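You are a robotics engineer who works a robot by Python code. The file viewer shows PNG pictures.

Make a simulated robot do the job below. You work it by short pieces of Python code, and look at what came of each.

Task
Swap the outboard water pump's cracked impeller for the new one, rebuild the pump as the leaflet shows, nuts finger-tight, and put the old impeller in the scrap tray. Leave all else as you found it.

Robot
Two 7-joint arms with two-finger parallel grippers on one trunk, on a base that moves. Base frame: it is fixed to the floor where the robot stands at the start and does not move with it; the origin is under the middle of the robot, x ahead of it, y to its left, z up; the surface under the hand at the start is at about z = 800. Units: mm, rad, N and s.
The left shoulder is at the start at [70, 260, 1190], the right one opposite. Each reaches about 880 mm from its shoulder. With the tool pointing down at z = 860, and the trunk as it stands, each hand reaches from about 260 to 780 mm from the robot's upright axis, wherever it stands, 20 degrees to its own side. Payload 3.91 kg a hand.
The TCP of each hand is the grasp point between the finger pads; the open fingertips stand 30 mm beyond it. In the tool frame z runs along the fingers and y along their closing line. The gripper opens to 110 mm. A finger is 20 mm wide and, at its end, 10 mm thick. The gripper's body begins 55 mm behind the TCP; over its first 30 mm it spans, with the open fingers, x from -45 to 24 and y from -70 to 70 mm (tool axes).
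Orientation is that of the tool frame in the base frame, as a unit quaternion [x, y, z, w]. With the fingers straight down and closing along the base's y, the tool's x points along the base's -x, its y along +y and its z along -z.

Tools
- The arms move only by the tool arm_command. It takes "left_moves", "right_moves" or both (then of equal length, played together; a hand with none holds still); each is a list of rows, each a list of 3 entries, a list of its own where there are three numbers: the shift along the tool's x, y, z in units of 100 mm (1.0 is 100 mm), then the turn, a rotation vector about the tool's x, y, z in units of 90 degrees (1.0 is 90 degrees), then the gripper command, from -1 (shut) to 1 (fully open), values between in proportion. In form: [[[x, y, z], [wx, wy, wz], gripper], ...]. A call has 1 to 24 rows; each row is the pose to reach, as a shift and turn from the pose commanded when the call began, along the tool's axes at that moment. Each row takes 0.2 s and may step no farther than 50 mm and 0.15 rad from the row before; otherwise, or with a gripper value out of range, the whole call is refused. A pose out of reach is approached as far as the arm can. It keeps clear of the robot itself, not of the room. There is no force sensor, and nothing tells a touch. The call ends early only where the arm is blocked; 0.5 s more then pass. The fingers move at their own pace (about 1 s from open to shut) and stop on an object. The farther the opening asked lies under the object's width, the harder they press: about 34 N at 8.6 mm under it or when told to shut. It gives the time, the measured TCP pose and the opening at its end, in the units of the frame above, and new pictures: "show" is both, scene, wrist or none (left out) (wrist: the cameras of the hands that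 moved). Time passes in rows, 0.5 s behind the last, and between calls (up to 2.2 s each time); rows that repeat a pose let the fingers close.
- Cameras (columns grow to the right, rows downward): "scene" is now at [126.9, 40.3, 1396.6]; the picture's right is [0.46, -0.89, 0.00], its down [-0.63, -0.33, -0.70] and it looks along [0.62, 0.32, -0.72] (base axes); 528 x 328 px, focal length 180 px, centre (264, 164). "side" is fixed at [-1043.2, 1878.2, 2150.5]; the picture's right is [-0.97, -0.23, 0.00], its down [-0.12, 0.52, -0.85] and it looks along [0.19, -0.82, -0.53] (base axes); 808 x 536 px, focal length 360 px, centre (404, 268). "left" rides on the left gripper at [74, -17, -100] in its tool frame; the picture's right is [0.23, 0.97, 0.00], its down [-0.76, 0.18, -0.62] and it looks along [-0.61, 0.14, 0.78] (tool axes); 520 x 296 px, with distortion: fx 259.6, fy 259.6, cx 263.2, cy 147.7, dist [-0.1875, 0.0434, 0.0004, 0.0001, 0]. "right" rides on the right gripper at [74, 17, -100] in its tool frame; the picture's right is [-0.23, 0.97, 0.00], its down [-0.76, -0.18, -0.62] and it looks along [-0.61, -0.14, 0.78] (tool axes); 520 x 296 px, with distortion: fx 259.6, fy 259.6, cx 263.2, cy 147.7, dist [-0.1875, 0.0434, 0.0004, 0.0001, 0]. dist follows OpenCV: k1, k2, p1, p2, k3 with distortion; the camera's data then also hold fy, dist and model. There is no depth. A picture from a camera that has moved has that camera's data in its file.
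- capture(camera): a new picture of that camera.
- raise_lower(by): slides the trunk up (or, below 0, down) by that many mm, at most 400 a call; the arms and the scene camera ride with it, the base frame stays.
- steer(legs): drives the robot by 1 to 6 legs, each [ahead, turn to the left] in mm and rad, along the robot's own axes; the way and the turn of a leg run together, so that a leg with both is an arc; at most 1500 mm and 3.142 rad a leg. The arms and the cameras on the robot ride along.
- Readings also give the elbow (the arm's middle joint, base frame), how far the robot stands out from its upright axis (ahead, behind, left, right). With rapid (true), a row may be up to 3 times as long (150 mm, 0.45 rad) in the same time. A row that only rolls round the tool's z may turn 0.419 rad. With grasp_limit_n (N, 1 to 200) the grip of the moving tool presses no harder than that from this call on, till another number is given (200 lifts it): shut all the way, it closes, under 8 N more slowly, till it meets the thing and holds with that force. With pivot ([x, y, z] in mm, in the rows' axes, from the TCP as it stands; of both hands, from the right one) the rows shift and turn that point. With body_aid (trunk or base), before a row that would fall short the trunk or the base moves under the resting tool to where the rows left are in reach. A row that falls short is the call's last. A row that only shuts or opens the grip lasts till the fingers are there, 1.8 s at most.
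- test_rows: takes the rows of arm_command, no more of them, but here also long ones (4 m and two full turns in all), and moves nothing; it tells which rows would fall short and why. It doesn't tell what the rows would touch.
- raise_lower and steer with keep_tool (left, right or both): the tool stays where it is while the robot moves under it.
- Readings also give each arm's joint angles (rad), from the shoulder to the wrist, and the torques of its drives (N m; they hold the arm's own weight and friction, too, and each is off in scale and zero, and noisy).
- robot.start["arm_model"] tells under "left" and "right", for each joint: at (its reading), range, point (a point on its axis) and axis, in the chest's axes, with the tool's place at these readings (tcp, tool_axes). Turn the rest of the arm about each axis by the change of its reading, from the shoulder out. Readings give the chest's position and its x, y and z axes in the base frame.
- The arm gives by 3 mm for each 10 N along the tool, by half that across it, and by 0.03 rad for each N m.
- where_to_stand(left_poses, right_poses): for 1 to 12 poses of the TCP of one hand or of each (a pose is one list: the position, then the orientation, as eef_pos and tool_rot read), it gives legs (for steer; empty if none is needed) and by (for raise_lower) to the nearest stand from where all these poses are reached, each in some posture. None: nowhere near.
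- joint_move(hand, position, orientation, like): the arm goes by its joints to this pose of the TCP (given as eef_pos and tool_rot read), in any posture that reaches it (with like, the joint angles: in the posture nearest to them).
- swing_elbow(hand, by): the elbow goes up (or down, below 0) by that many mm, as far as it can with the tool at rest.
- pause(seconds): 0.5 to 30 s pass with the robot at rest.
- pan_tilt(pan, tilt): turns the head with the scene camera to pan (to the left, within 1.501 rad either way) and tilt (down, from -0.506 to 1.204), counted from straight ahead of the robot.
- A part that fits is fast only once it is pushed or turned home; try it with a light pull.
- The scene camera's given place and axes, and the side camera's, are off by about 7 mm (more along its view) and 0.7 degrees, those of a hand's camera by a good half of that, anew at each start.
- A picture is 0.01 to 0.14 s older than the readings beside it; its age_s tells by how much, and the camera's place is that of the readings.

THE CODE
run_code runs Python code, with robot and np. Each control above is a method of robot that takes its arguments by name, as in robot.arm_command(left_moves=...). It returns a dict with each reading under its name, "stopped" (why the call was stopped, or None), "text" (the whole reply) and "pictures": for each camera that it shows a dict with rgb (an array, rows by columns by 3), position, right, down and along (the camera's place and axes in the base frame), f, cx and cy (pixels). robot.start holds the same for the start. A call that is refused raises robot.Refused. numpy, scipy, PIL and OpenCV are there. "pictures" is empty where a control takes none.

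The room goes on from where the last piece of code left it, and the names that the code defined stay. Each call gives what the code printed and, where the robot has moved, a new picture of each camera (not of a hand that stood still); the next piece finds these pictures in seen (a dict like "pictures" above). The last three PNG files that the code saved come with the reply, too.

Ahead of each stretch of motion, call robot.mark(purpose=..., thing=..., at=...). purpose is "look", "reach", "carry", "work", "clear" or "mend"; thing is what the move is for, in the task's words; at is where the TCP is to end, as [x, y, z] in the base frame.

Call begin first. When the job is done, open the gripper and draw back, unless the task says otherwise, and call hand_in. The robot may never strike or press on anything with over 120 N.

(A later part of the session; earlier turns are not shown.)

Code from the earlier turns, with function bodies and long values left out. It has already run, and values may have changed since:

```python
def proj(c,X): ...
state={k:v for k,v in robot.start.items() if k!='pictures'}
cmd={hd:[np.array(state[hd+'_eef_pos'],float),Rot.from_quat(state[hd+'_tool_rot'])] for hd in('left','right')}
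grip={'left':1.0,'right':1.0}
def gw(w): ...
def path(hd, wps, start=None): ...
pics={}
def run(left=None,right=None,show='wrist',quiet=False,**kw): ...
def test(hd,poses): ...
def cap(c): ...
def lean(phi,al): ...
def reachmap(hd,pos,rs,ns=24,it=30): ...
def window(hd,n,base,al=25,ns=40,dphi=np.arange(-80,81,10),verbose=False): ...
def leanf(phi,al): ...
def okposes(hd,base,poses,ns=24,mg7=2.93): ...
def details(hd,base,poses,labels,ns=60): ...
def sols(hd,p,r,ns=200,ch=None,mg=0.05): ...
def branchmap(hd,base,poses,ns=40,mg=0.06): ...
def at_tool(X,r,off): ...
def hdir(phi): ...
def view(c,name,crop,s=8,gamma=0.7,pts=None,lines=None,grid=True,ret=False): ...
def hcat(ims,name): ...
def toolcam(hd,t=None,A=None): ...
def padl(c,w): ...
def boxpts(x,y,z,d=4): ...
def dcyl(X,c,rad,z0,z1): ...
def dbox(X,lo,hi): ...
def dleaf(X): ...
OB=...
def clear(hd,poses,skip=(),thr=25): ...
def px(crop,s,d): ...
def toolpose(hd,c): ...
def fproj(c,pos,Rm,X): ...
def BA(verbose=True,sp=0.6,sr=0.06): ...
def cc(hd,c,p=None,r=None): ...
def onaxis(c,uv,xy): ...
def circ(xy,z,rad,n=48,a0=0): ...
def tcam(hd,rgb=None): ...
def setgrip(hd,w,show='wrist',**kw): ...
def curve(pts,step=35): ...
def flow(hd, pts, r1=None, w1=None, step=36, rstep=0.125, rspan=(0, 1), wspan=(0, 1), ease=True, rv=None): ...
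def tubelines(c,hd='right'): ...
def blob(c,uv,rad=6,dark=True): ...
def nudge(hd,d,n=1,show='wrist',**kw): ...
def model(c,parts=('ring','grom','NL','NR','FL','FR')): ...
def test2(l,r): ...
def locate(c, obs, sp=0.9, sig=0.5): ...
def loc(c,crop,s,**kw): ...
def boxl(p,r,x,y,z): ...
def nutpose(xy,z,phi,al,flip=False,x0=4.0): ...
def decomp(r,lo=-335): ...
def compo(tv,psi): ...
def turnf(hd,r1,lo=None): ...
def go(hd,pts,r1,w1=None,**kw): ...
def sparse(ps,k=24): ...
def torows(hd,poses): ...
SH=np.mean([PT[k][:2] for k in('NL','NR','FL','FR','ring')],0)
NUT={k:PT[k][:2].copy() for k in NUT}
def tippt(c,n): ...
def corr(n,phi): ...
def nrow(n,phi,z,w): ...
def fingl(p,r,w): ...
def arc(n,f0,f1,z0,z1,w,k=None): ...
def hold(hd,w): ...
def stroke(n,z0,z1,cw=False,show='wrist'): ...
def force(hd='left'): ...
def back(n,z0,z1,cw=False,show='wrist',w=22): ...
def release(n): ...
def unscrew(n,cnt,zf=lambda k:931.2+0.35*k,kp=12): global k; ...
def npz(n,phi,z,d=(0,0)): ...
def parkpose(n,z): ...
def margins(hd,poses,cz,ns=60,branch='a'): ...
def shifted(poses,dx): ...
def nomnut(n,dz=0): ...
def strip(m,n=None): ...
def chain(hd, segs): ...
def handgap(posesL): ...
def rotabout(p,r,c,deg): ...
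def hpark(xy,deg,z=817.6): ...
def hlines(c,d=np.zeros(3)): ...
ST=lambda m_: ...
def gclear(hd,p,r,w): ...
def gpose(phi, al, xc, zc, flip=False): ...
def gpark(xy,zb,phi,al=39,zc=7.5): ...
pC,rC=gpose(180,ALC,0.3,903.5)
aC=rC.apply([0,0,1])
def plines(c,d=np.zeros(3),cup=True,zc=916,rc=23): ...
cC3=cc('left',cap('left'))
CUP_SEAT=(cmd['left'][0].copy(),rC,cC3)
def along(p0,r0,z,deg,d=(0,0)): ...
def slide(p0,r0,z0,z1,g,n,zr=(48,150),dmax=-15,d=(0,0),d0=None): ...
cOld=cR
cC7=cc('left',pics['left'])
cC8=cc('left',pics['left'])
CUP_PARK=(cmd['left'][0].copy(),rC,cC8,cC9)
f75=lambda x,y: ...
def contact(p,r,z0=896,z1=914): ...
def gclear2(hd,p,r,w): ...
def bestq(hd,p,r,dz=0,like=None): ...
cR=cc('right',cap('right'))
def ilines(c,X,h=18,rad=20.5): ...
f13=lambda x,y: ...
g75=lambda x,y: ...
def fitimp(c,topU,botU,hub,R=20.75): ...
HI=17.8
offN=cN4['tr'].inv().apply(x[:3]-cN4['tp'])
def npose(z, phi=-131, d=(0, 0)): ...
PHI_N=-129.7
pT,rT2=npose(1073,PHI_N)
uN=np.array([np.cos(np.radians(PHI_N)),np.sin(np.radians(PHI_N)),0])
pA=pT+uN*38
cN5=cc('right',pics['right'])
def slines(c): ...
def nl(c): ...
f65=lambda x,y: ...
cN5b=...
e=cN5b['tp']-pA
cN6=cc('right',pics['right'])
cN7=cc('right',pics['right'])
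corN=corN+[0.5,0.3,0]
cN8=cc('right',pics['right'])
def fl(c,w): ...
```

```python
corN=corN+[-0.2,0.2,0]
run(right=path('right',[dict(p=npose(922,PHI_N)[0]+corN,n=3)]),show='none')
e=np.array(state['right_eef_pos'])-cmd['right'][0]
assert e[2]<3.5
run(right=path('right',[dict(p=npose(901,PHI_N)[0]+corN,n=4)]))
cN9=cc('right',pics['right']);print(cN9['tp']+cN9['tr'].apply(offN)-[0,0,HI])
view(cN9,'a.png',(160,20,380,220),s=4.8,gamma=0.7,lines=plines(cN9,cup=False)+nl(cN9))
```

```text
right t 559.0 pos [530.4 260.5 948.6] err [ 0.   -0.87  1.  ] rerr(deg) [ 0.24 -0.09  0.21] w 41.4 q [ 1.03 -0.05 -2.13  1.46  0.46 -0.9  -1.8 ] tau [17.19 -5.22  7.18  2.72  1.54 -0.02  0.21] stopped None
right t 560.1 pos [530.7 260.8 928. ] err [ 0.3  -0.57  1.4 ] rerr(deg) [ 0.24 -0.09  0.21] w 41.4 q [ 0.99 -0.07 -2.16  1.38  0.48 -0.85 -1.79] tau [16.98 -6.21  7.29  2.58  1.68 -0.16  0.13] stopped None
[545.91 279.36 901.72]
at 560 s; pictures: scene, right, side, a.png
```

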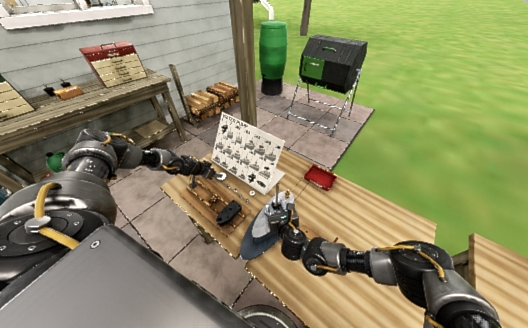

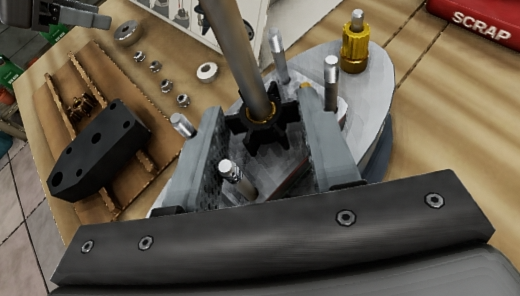

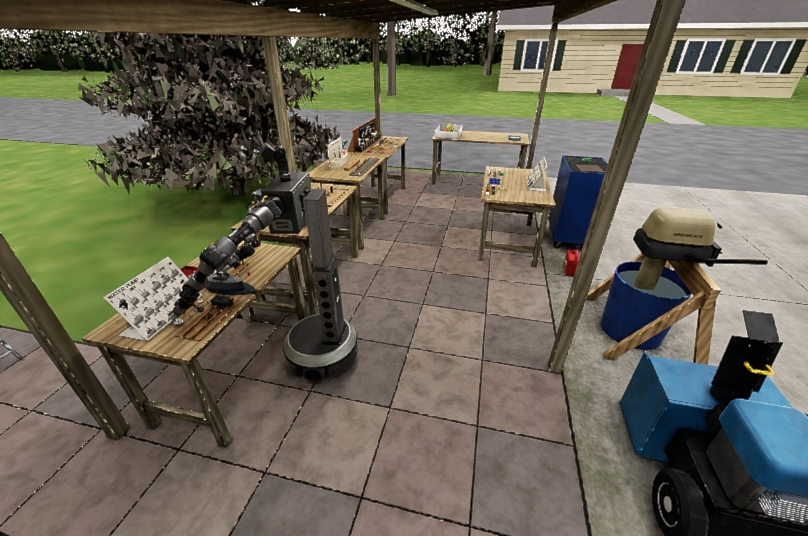

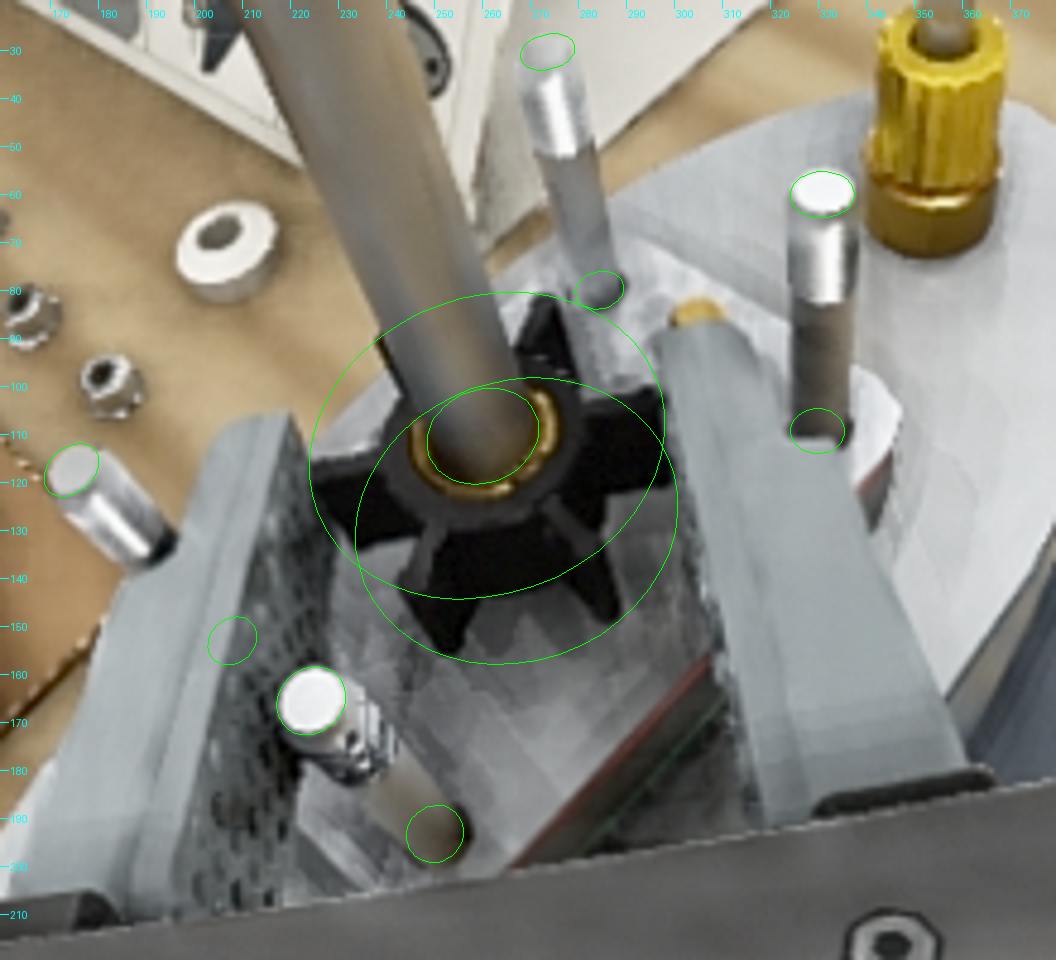

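```python
robot.mark(purpose='work',thing='new impeller',at=[float(v) for v in npose(896,PHI_N)[0]])
run(right=path('right',[dict(p=npose(896,PHI_N)[0]+corN,n=2),dict(p=npose(893,PHI_N)[0]+corN,n=2)]))
cN10=cc('right',pics['right']);print(cN10['tp']+cN10['tr'].apply(offN)-[0,0,HI])
view(cN10,'a.png',(160,10,380,210),s=4.8,gamma=0.7,lines=plines(cN10,cup=False)+ilines(cN10,np.r_[SH[:2],896],h=HI,rad=20.75))
```

```text
right t 561.2 pos [530.4 260.9 921.7] err [ 0.   -0.47  3.1 ] rerr(deg) [ 0.34 -0.16  0.1 ] w 41.4 q [ 0.98 -0.08 -2.16  1.36  0.49 -0.84 -1.79] tau [15.6  -7.19  6.08  2.9   1.17  0.19  0.18] stopped None
[546.21 279.56 896.51]
at 561 s; pictures: scene, right, side, a.png
```

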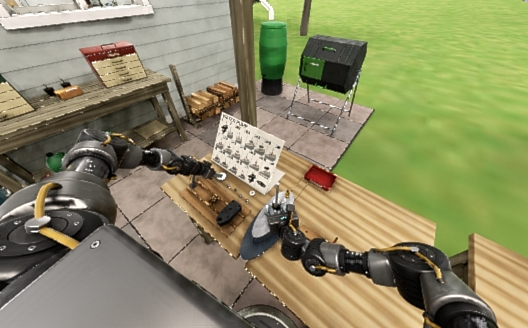

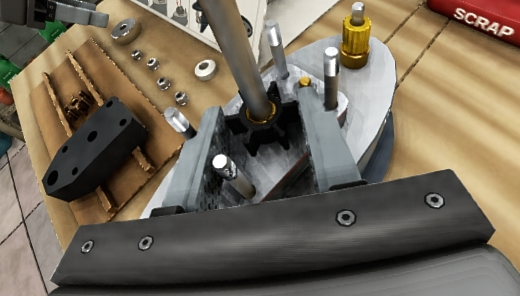

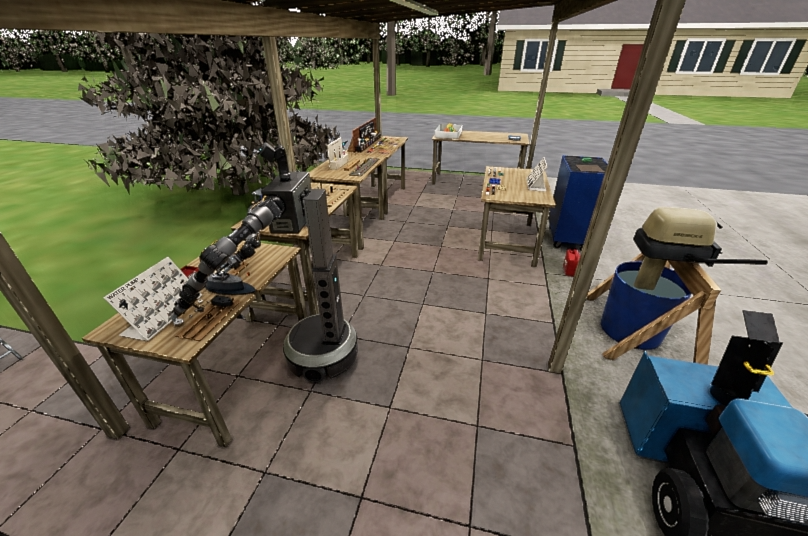

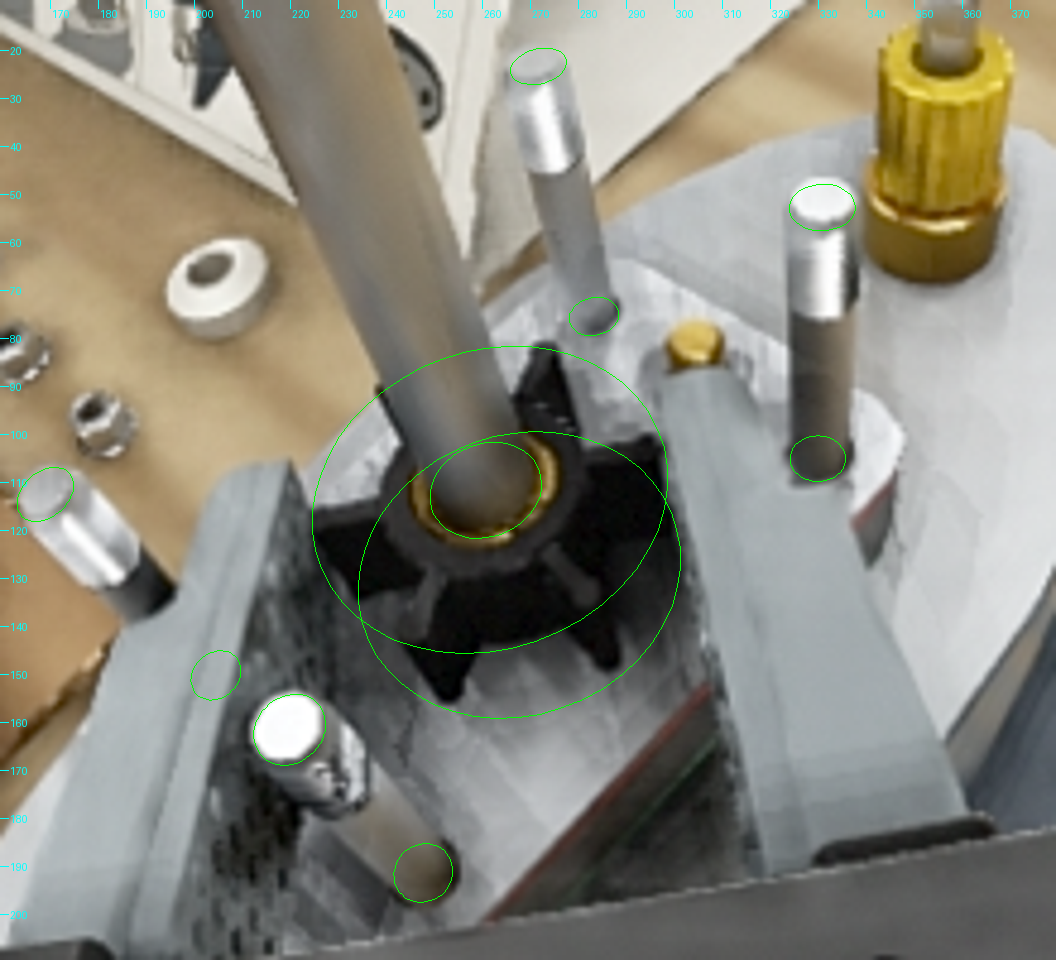

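```python
run(right=path('right',[dict(p=npose(891,PHI_N)[0]+corN,n=1)]))
cN11=cc('right',pics['right']);print(cN11['tp']+cN11['tr'].apply(offN)-[0,0,HI])
robot.mark(purpose='clear',thing='new impeller',at=[535,70,1005])
pr_=npose(895.2,PHI_N)[0]+corN
run(right=[(pr_,rT2,-1.0),(pr_,rT2,-1.0),(pr_,rT2,gw(45))])
cN12=cc('right',cap('right'));print(cN12['tp']+cN12['tr'].apply(offN)-[0,0,HI])
hcat([view(c,'',(190,60,330,180),s=4,gamma=0.6,grid=False,ret=True,lines=ilines(c,np.r_[SH[:2],896],h=HI,rad=20.75)) for c in(cN11,cN12)],'a.png')
```

```text
right t 561.5 pos [530.4 260.8 921.6] err [ 0.   -0.57  5.  ] rerr(deg) [ 0.58 -0.22  0.22] w 41.4 q [ 0.98 -0.08 -2.16  1.36  0.5  -0.84 -1.79] tau [14.69 -4.84  4.72  1.76  0.42 -0.02  0.22] stopped None
[545.37 279.11 896.01]
right t 562.7 pos [529.6 261.  922.2] err [-0.8  -0.37  1.4 ] rerr(deg) [ 0.3  -0.07  0.12] w 45.4 q [ 0.98 -0.08 -2.16  1.36  0.49 -0.84 -1.79] tau [17.97 -5.88  7.02  3.15  1.64  0.03  0.2 ] stopped None
[544.77 279.87 896.05]
at 563 s; pictures: scene, right, side, a.png
```

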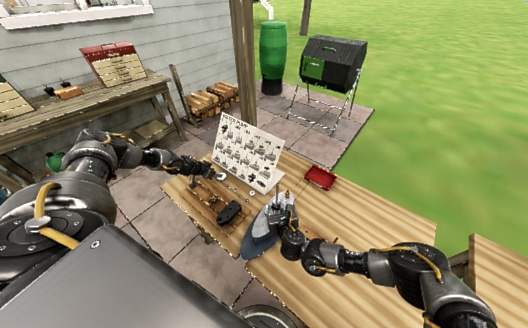

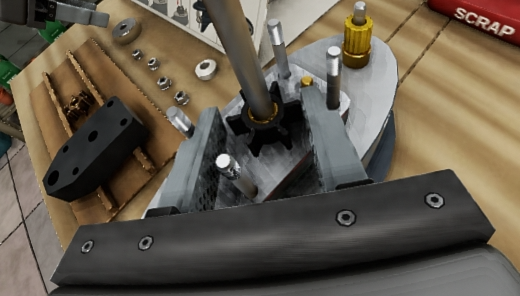

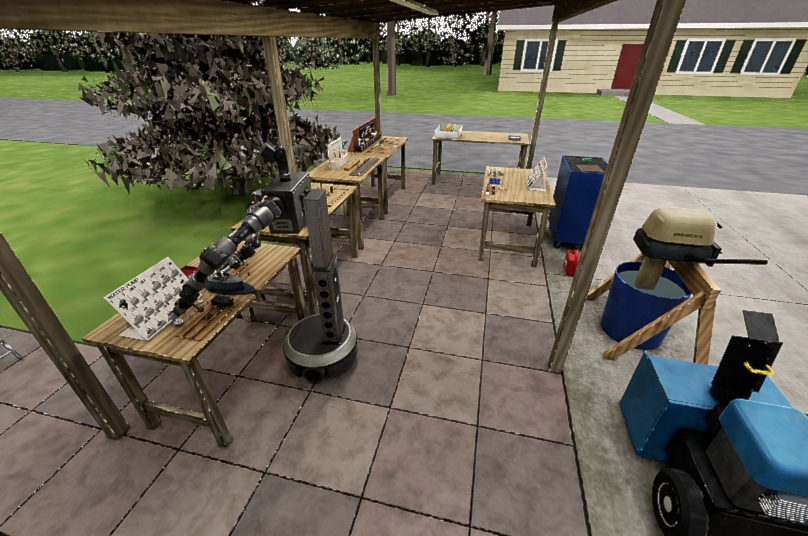

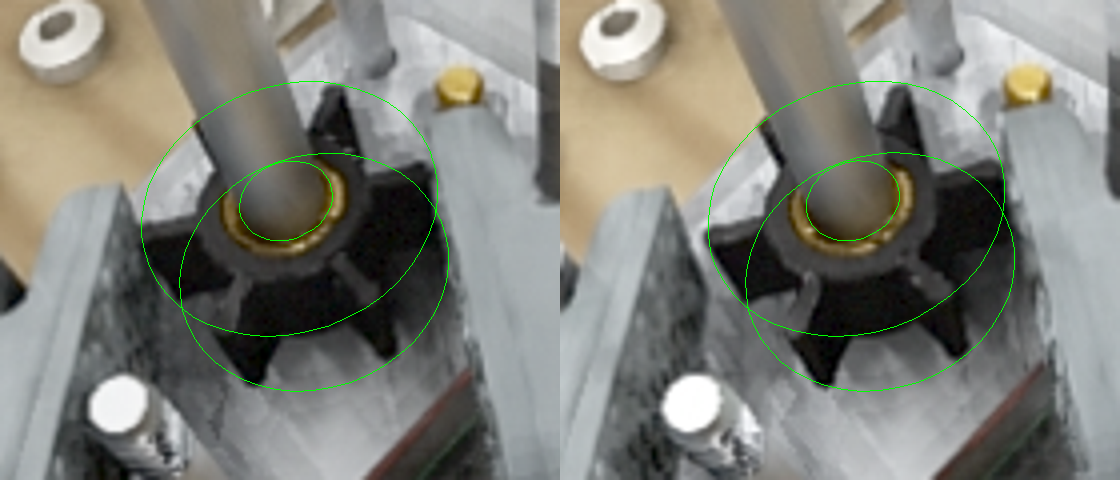

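```python
OB['imp']=lambda X:dcyl(X,SH,20.75,896,914)
p0=cmd['right'][0];aN2=rT2.apply([0,0,1])
w1=p0+uN*9+[0,0,22];w2=p0+uN*26+[0,0,52]
pr=path('right',[dict(p=w1,n=2),dict(p=w2,n=1)])
sv=(cmd['right'],grip['right']);cmd['right']=[w2,rT2]
OBS=(np.array([535,70,1005.]),lean(-97,36))
pr+=chain('right',[([w2+uN*35+[0,0,35],[510,130,1015],OBS[0]],OBS[1],dict(w=110,wspan=(0.35,1),rspan=(0.2,1)))])
cmd['right']=sv[0]
cl=clear('right',pr,thr=22);t=test('right',sparse(pr));print(len(pr),t,cl)
assert 'every row' in t and min(v[0] for k,v in cl.items() if v[1]>1)>5 and min(v[0] for v in cl.values())>1.2
run(right=pr)
cR=cc('right',pics['right']);cNew=cR
hcat([view(c,'',(255,80,330,140),s=7,gamma=0.6,ret=True,lines=[proj(c,circ(SH,896,20.5)),proj(c,circ(SH,914,20.5))]) for c in(cOld,cNew)],'a.png')
```

```text
25 every row is in reach {('fing', 'shaft'): (15.8, 0), ('fing', 'hous'): (13.9, 0), ('fing', 'sNL'): (2.9, 0), ('fing', 'sNR'): (4.5, 1), ('fing', 'sFR'): (4.9, 0), ('fing', 'imp'): (1.3, 0)}
Traceback (most recent call last):
  File "code138", line 11, in <module>
    assert 'every row' in t and min(v[0] for k,v in cl.items() if v[1]>1)>5 and min(v[0] for v in cl.values())>1.2
                                ~~~^^^^^^^^^^^^^^^^^^^^^^^^^^^^^^^^^^^^^^
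ValueError: min() iterable argument is empty
at 563 s; pictures: scene, side
```

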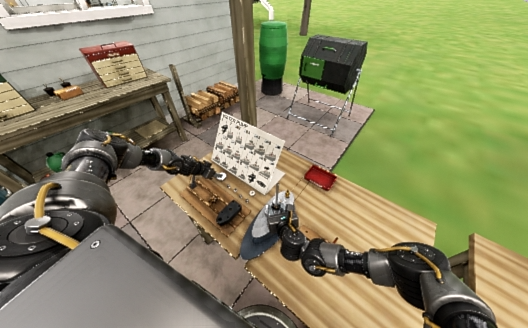

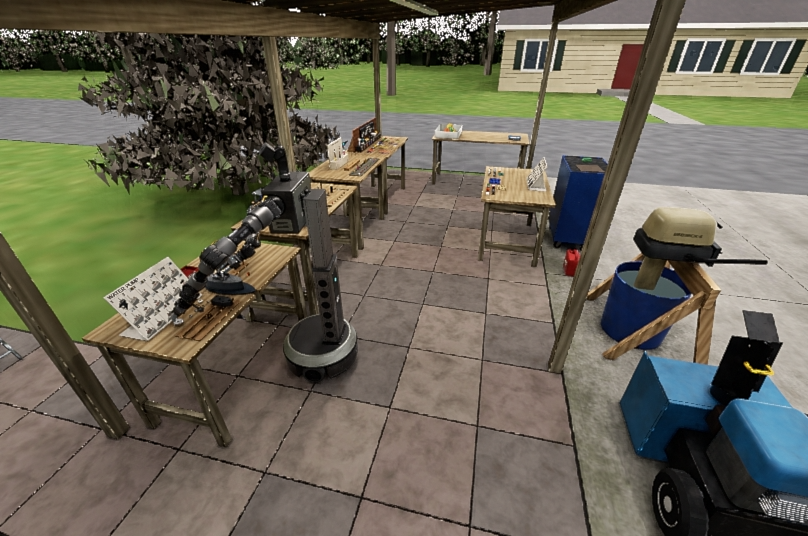

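```python
run(right=pr)
cR=cc('right',pics['right']);cNew=cR
hcat([view(c,'',(255,80,330,140),s=7,gamma=0.6,ret=True,lines=[proj(c,circ(SH,896,20.5)),proj(c,circ(SH,914,20.5))]) for c in(cOld,cNew)],'a.png')
```

```text
right t 568.6 pos [ 533.3   69.7 1006.7] err [-1.7 -0.3  1.7] rerr(deg) [ 0.07 -0.03 -0.  ] w 109.6 q [ 0.85  0.4  -1.05  1.89 -1.23 -0.54  1.34] tau [18.65 -0.92  7.11  3.93  1.12 -0.09  0.27] stopped None
at 569 s; pictures: scene, right, side, a.png
```

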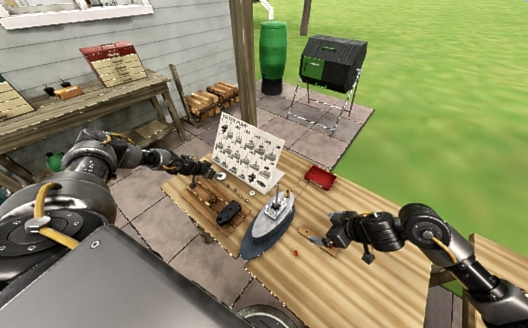

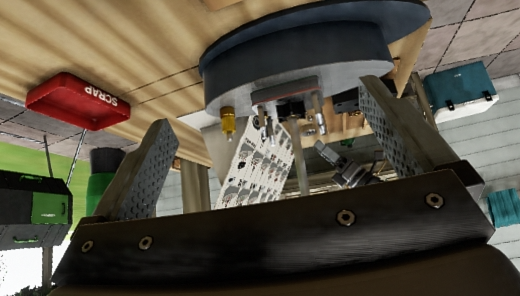

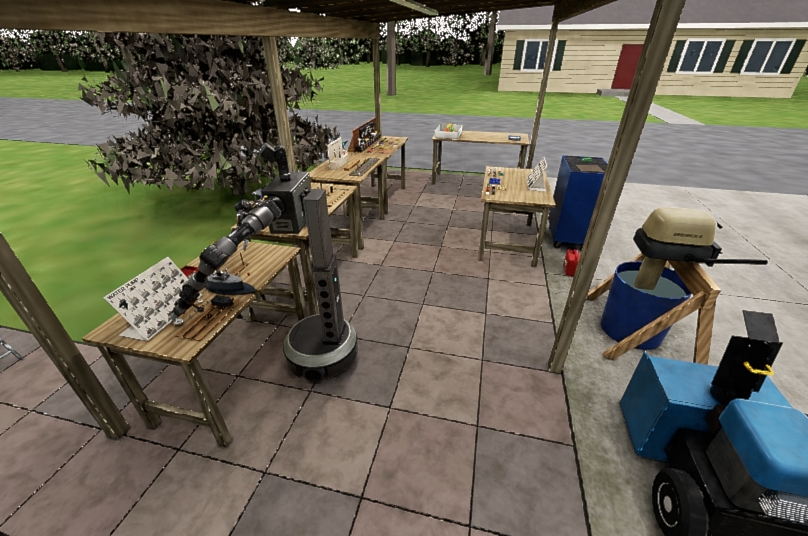

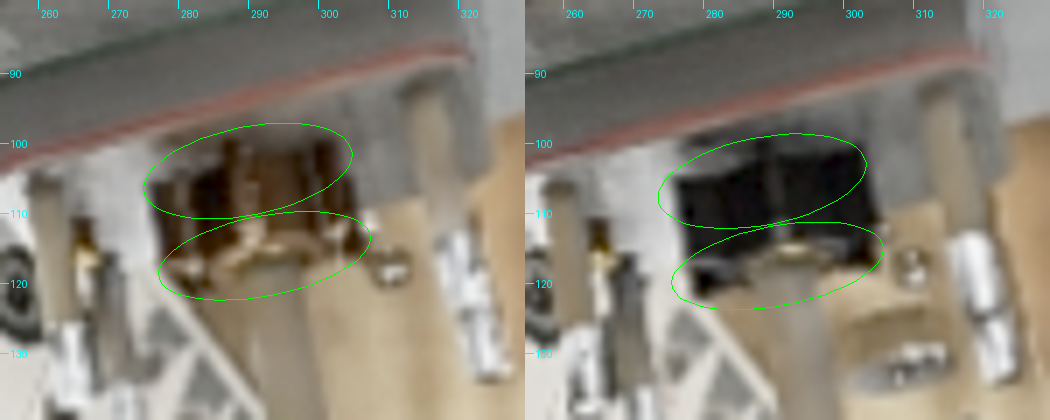

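```python
robot.mark(purpose='reach',thing='pump cup (liner)',at=[float(v) for v in CUP_PARK[0]])
tg=CUP_PARK[0]+[0,-0.8,0.3]
run(left=path('left',[dict(p=tg-aC*12+[0,0,3],n=2),dict(p=tg,n=2,w=54)]))
cC11=cc('left',pics['left'])
offC=cC3['tr'].inv().apply(np.r_[SH[:2],916]-cC3['tp']);print(offC)
def clines(c,off=None):
    X=c['tp']+c['tr'].apply(offC if off is None else off)
    return [proj(c,l) for l in(circ(X,X[2],23.1),circ(X,X[2]-20,23.1),circ(X,X[2],7))]
hcat([view(c,'',(205,50,325,150),s=4.5,gamma=0.8,ret=True,lines=clines(c)) for c in(cC7,cC11)],'a.png')
print(cC11['tp']-cC8['tp'])
```

```text
left t 570.1 pos [547.7 656.  835.2] err [-0.25 -2.4  -0.4 ] rerr(deg) [-0.11  0.07 -0.04] w 53.2 q [ 0.95  0.94 -1.91  0.98  0.01  0.1   1.63] tau [14.48  9.59  5.24 -1.65  1.65  0.17 -0.08] stopped None
[ 1.71 -0.35 19.39]
[-0.78 -1.56 -1.51]
at 570 s; pictures: scene, left, side, a.png
```

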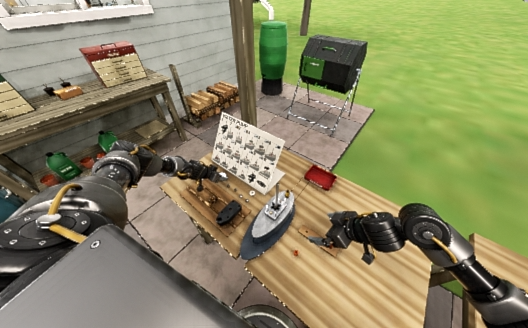

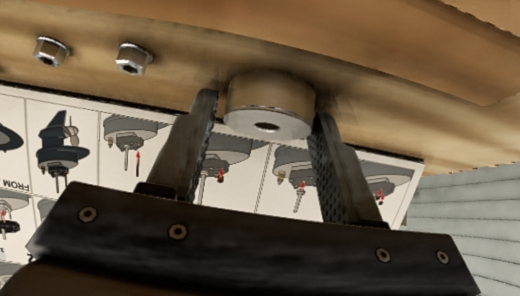

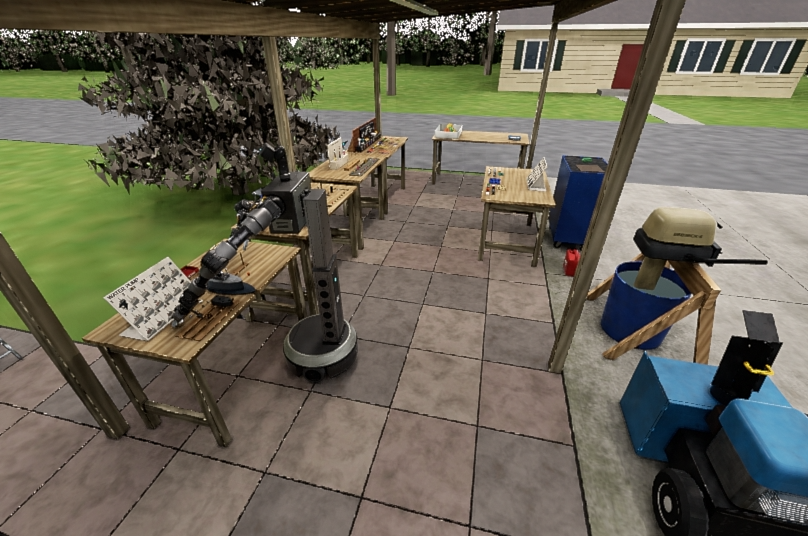

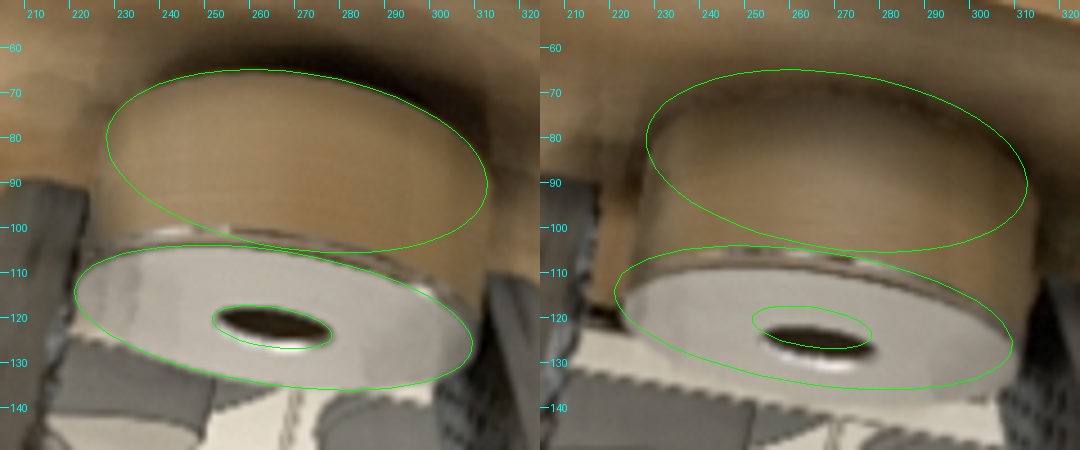

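```python
tg=cmd['left'][0]+[0.6,1.2,1.6]
run(left=[(tg,rC,gw(54)),(tg,rC,gw(54)),(tg,rC,-1.0)],grasp_limit_n=200)
cC12=cc('left',cap('left'));print(cC12['tp']-cC8['tp'])
hcat([view(c,'',(205,50,325,150),s=4.5,gamma=0.8,ret=True,lines=clines(c)) for c in(cC7,cC12)],'a.png')
```

```text
left t 571.5 pos [548.4 657.5 836.7] err [-0.15 -2.1  -0.5 ] rerr(deg) [-0.07  0.07 -0.15] w 46.6 q [ 0.95  0.94 -1.91  0.97  0.01  0.11  1.63] tau [14.57  9.12  5.1  -2.29  1.49  0.3  -0.05] stopped None
[ 1.01 -0.32  0.25]
at 572 s; pictures: scene, left, side, a.png
```

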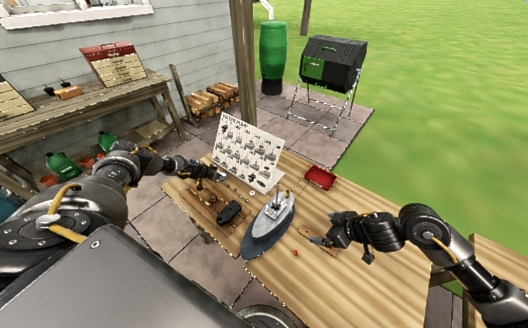

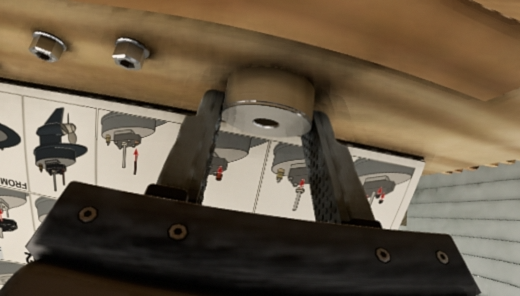

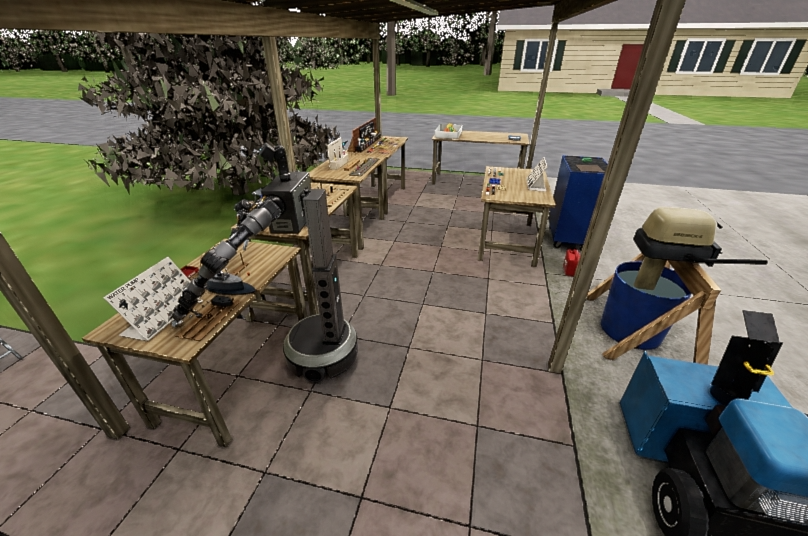

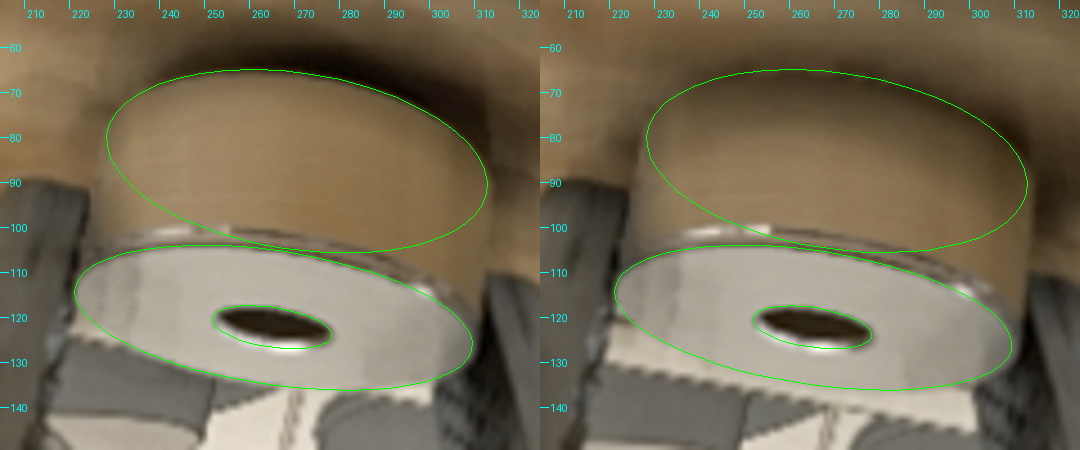

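```python
OB.pop('cupP',None)
pTop,rTop=along(CUP_SEAT[0],rC,175,-15,(0,0.3))
p0=cmd['left'][0]
pp=chain('left',[([p0+[-4,0,60],[522,520,1010],pTop+[-10,70,6],pTop],rTop,dict(rspan=(0.2,0.8)))])
cl=clear('left',[(p,r,gw(46)) for p,r,g in pp[1:]]);t=test('left',sparse(pp));print(len(pp),t,cl)
assert 'every row' in t and min([v[0] for v in cl.values()]+[99])>8
robot.mark(purpose='carry',thing='pump cup (liner)',at=[float(v) for v in CUP_SEAT[0]])
run(left=pp)
cC13=cc('left',pics['left']);print(cC13['tp']+cC13['tr'].apply(offC)-[0,0,20])
def shl(c):
    a=c['along'][:2]/np.linalg.norm(c['along'][:2]);n_=np.array([-a[1],a[0]])
    return [proj(c,[np.r_[SH[:2]+s*6*n_,z] for z in range(902,1063,8)]) for s in(-1,1)]+[proj(c,circ(SH,1064,4.3))]
view(cC13,'a.png',(205,0,335,150),s=7,gamma=0.8,lines=clines(cC13)+shl(cC13))
```

```text
16 every row is in reach {('fing', 'shaft'): (16.0, 13)}
left t 575.2 pos [ 540.7  281.  1106.9] err [ 4.13 -2.07 -0.2 ] rerr(deg) [ 0.11 -0.03 -0.3 ] w 46.6 q [ 1.64  0.74 -1.88  2.28 -0.93 -0.7   2.47] tau [16.73 -0.9   8.2  -0.09  1.08 -0.16 -0.08] stopped None
[ 550.31  277.33 1070.85]
at 575 s; pictures: scene, left, side, a.png
```

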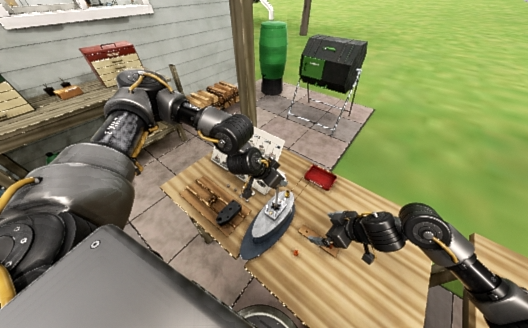

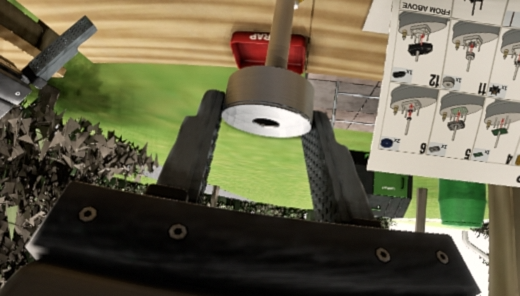

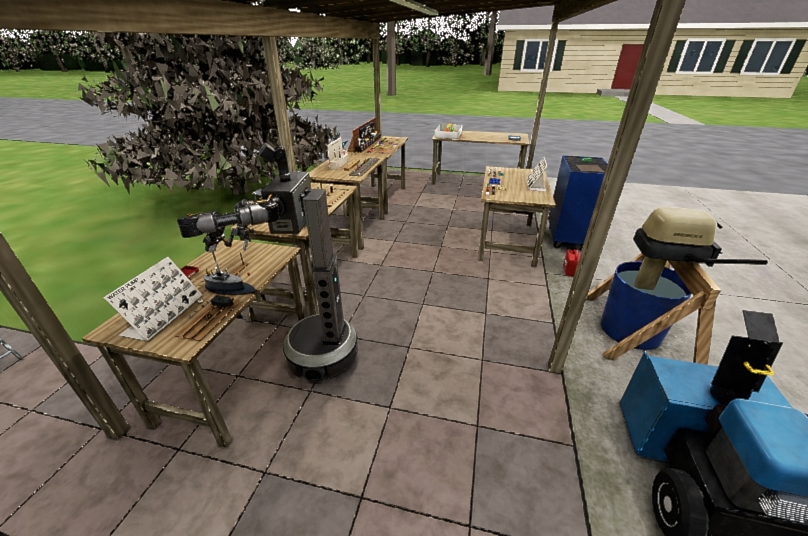

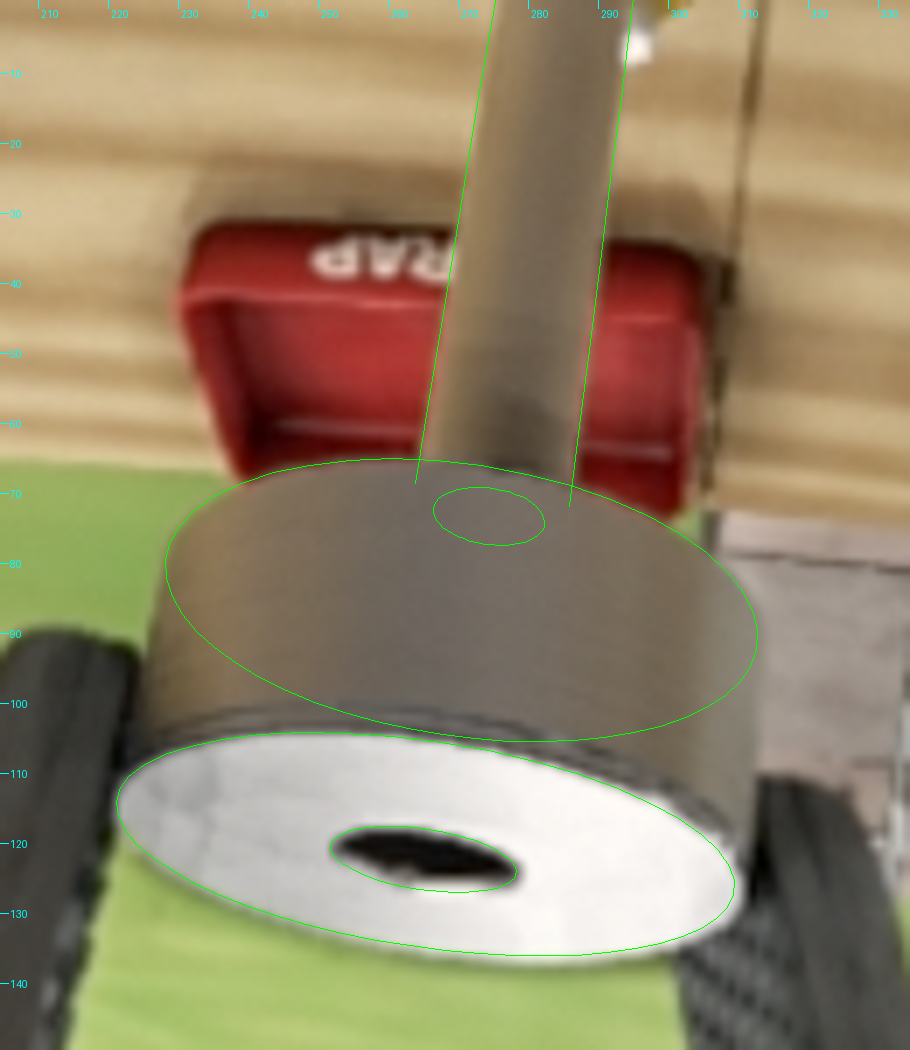

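```python
dC=np.array([-1.5,1.2])
run(left=slide(CUP_SEAT[0],rC,175,154,-1.0,3,d=dC,d0=(-1,0.8)))
cC14=cc('left',pics['left']);print(cC14['tp']+cC14['tr'].apply(offC)-[0,0,20])
view(cC14,'a.png',(205,0,335,150),s=7,gamma=0.8,lines=clines(cC14)+shl(cC14))
```

```text
left t 576.2 pos [ 537.6  280.4 1085.4] err [ 2.53 -3.57 -0.7 ] rerr(deg) [ 0.11 -0.03 -0.3 ] w 46.6 q [ 1.57  0.75 -1.89  2.26 -0.88 -0.75  2.4 ] tau [16.53 -0.85  7.73  0.31  1.13 -0.27 -0.15] stopped None
[ 546.93  277.35 1048.52]
at 576 s; pictures: scene, left, side, a.png
```

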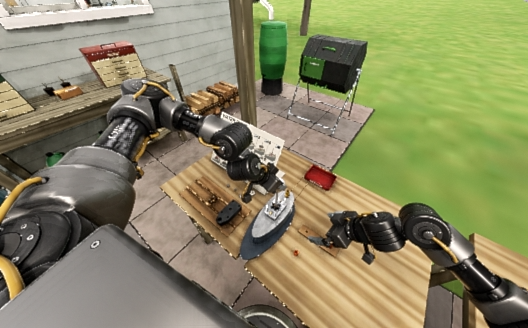

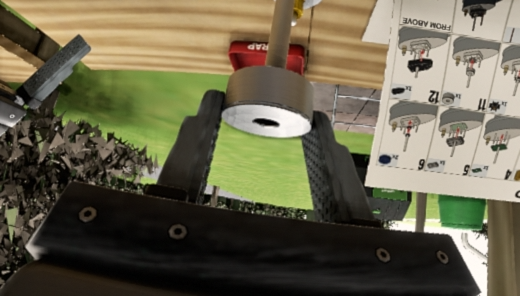

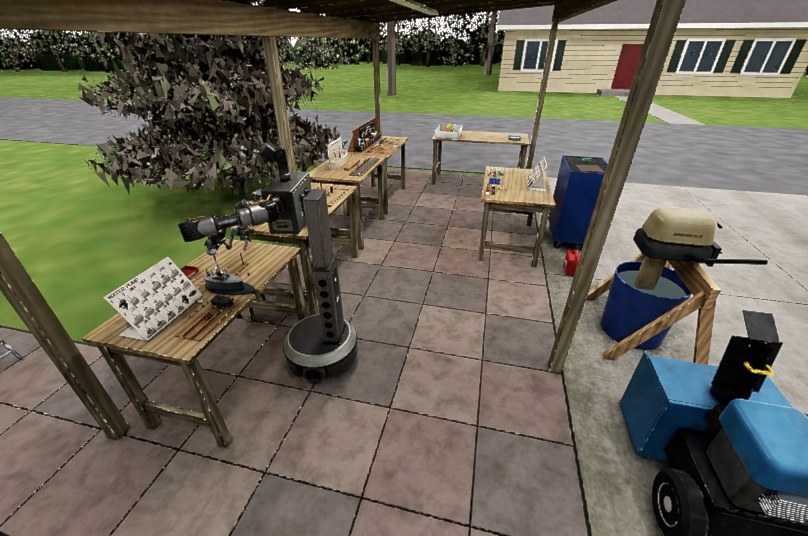

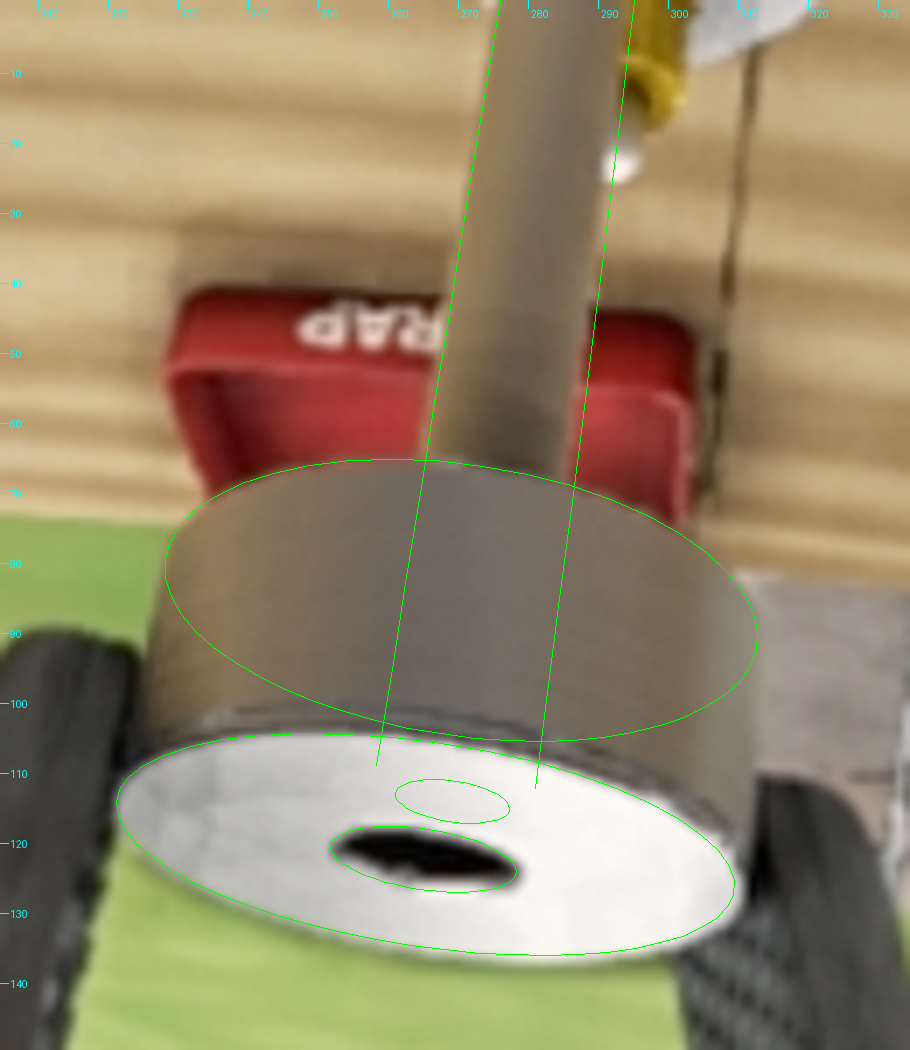

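```python
dC=dC+[-0.6,1.3]
run(left=slide(CUP_SEAT[0],rC,154,153,-1.0,1,d=dC)+slide(CUP_SEAT[0],rC,153,142,-1.0,4,d=dC))
cC15=cc('left',pics['left']);print(cC15['tp']+cC15['tr'].apply(offC)-[0,0,20])
view(cC15,'a.png',(205,20,335,150),s=7,gamma=0.8,lines=clines(cC15)+shl(cC15))
```

```text
left t 577.7 pos [ 534.5  282.6 1072.9] err [ 0.1  -2.47 -1.2 ] rerr(deg) [-0.23 -0.21 -0.24] w 46.6 q [ 1.54  0.76 -1.89  2.25 -0.86 -0.78  2.38] tau [15.29  1.38  6.22  0.47  0.3  -0.08 -0.13] stopped None
[ 544.96  279.15 1037.53]
at 578 s; pictures: scene, left, side, a.png
```

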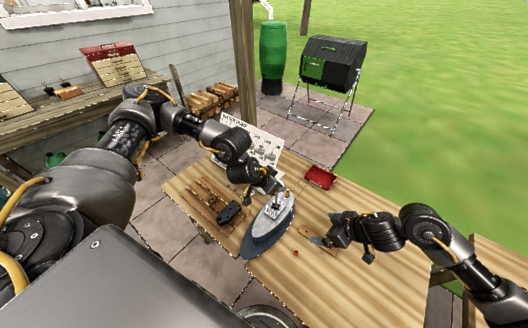

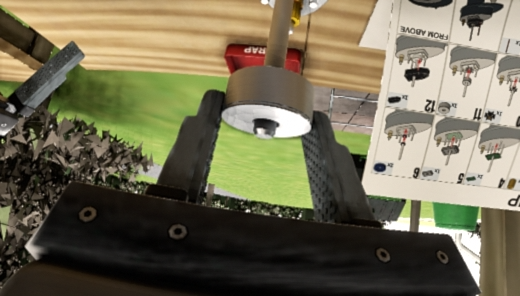

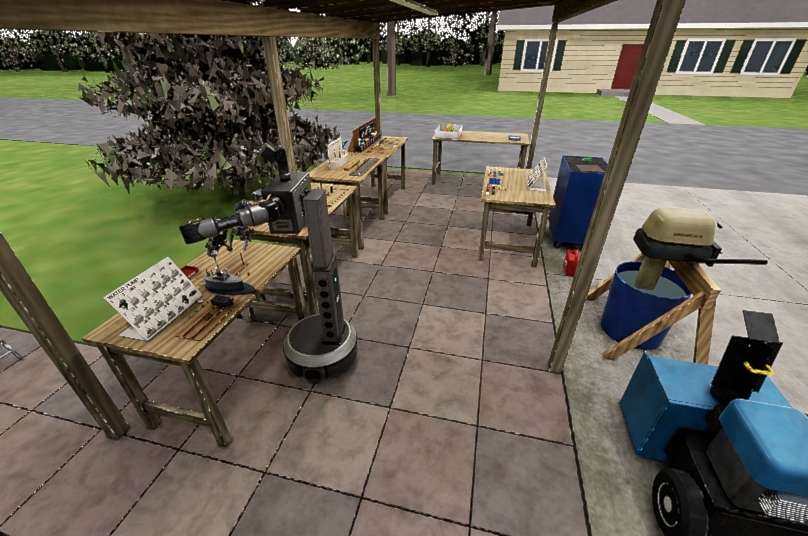

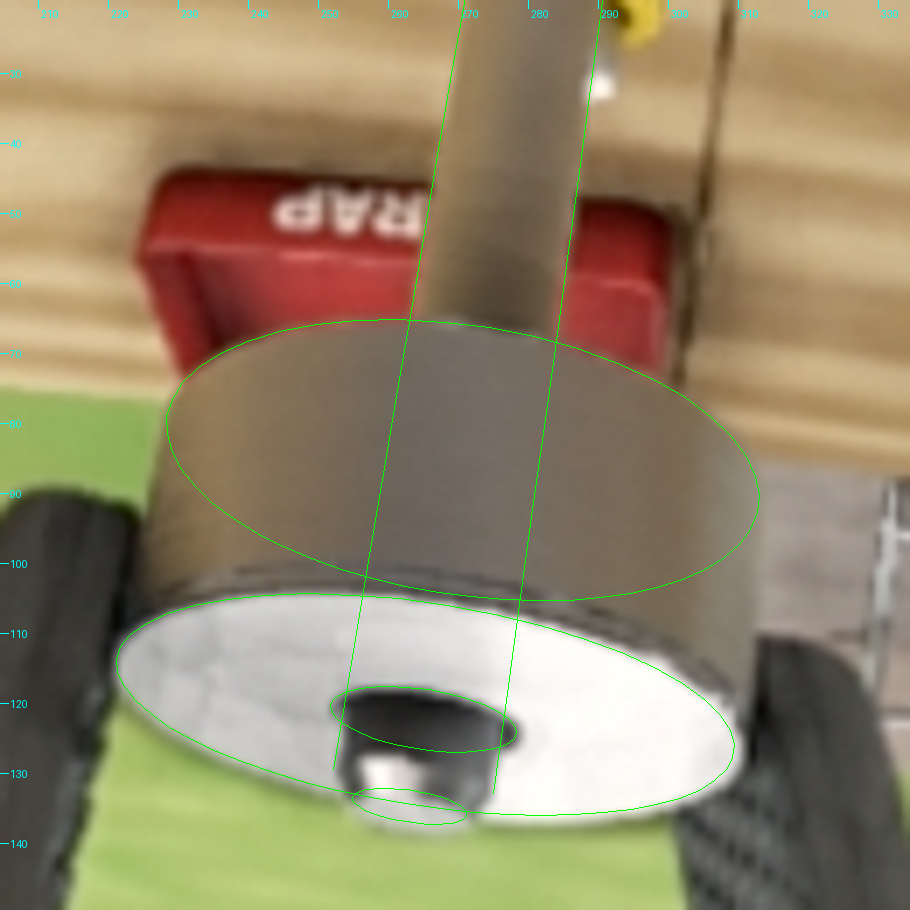

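```python
dC2=np.array([-0.2,0.3])
pp=slide(CUP_SEAT[0],rC,142,110,-1.0,2,d=(-0.8,1.3),d0=(-1.5,1.9))+slide(CUP_SEAT[0],rC,110,48,-1.0,3,d=dC2,d0=(-0.8,1.3))+slide(CUP_SEAT[0],rC,48,23,-1.0,2,d=dC2)
run(left=pp)
cC16=cc('left',pics['left']);print(cC16['tp']+cC16['tr'].apply(offC)-[0,0,20])
view(cC16,'a.png',(205,10,345,150),s=7,gamma=0.7,lines=clines(cC16)+plines(cC16,cup=False))
cR=cc('right',cap('right'));view(cR,'b.png',(255,80,335,150),s=12,gamma=0.6)
```

```text
left t 579.6 pos [536.1 281.7 952.9] err [ 0.38  1.19 -2.2 ] rerr(deg) [-0.11 -0.14 -0.04] w 46.6 q [ 1.27  0.64 -1.99  2.02 -0.58 -1.04  2.33] tau [15.8   3.74  5.44  0.84  0.21 -0.51 -0.1 ] stopped None
[546.1  280.56 917.75]
at 580 s; pictures: scene, left, side, a.png, b.png
```

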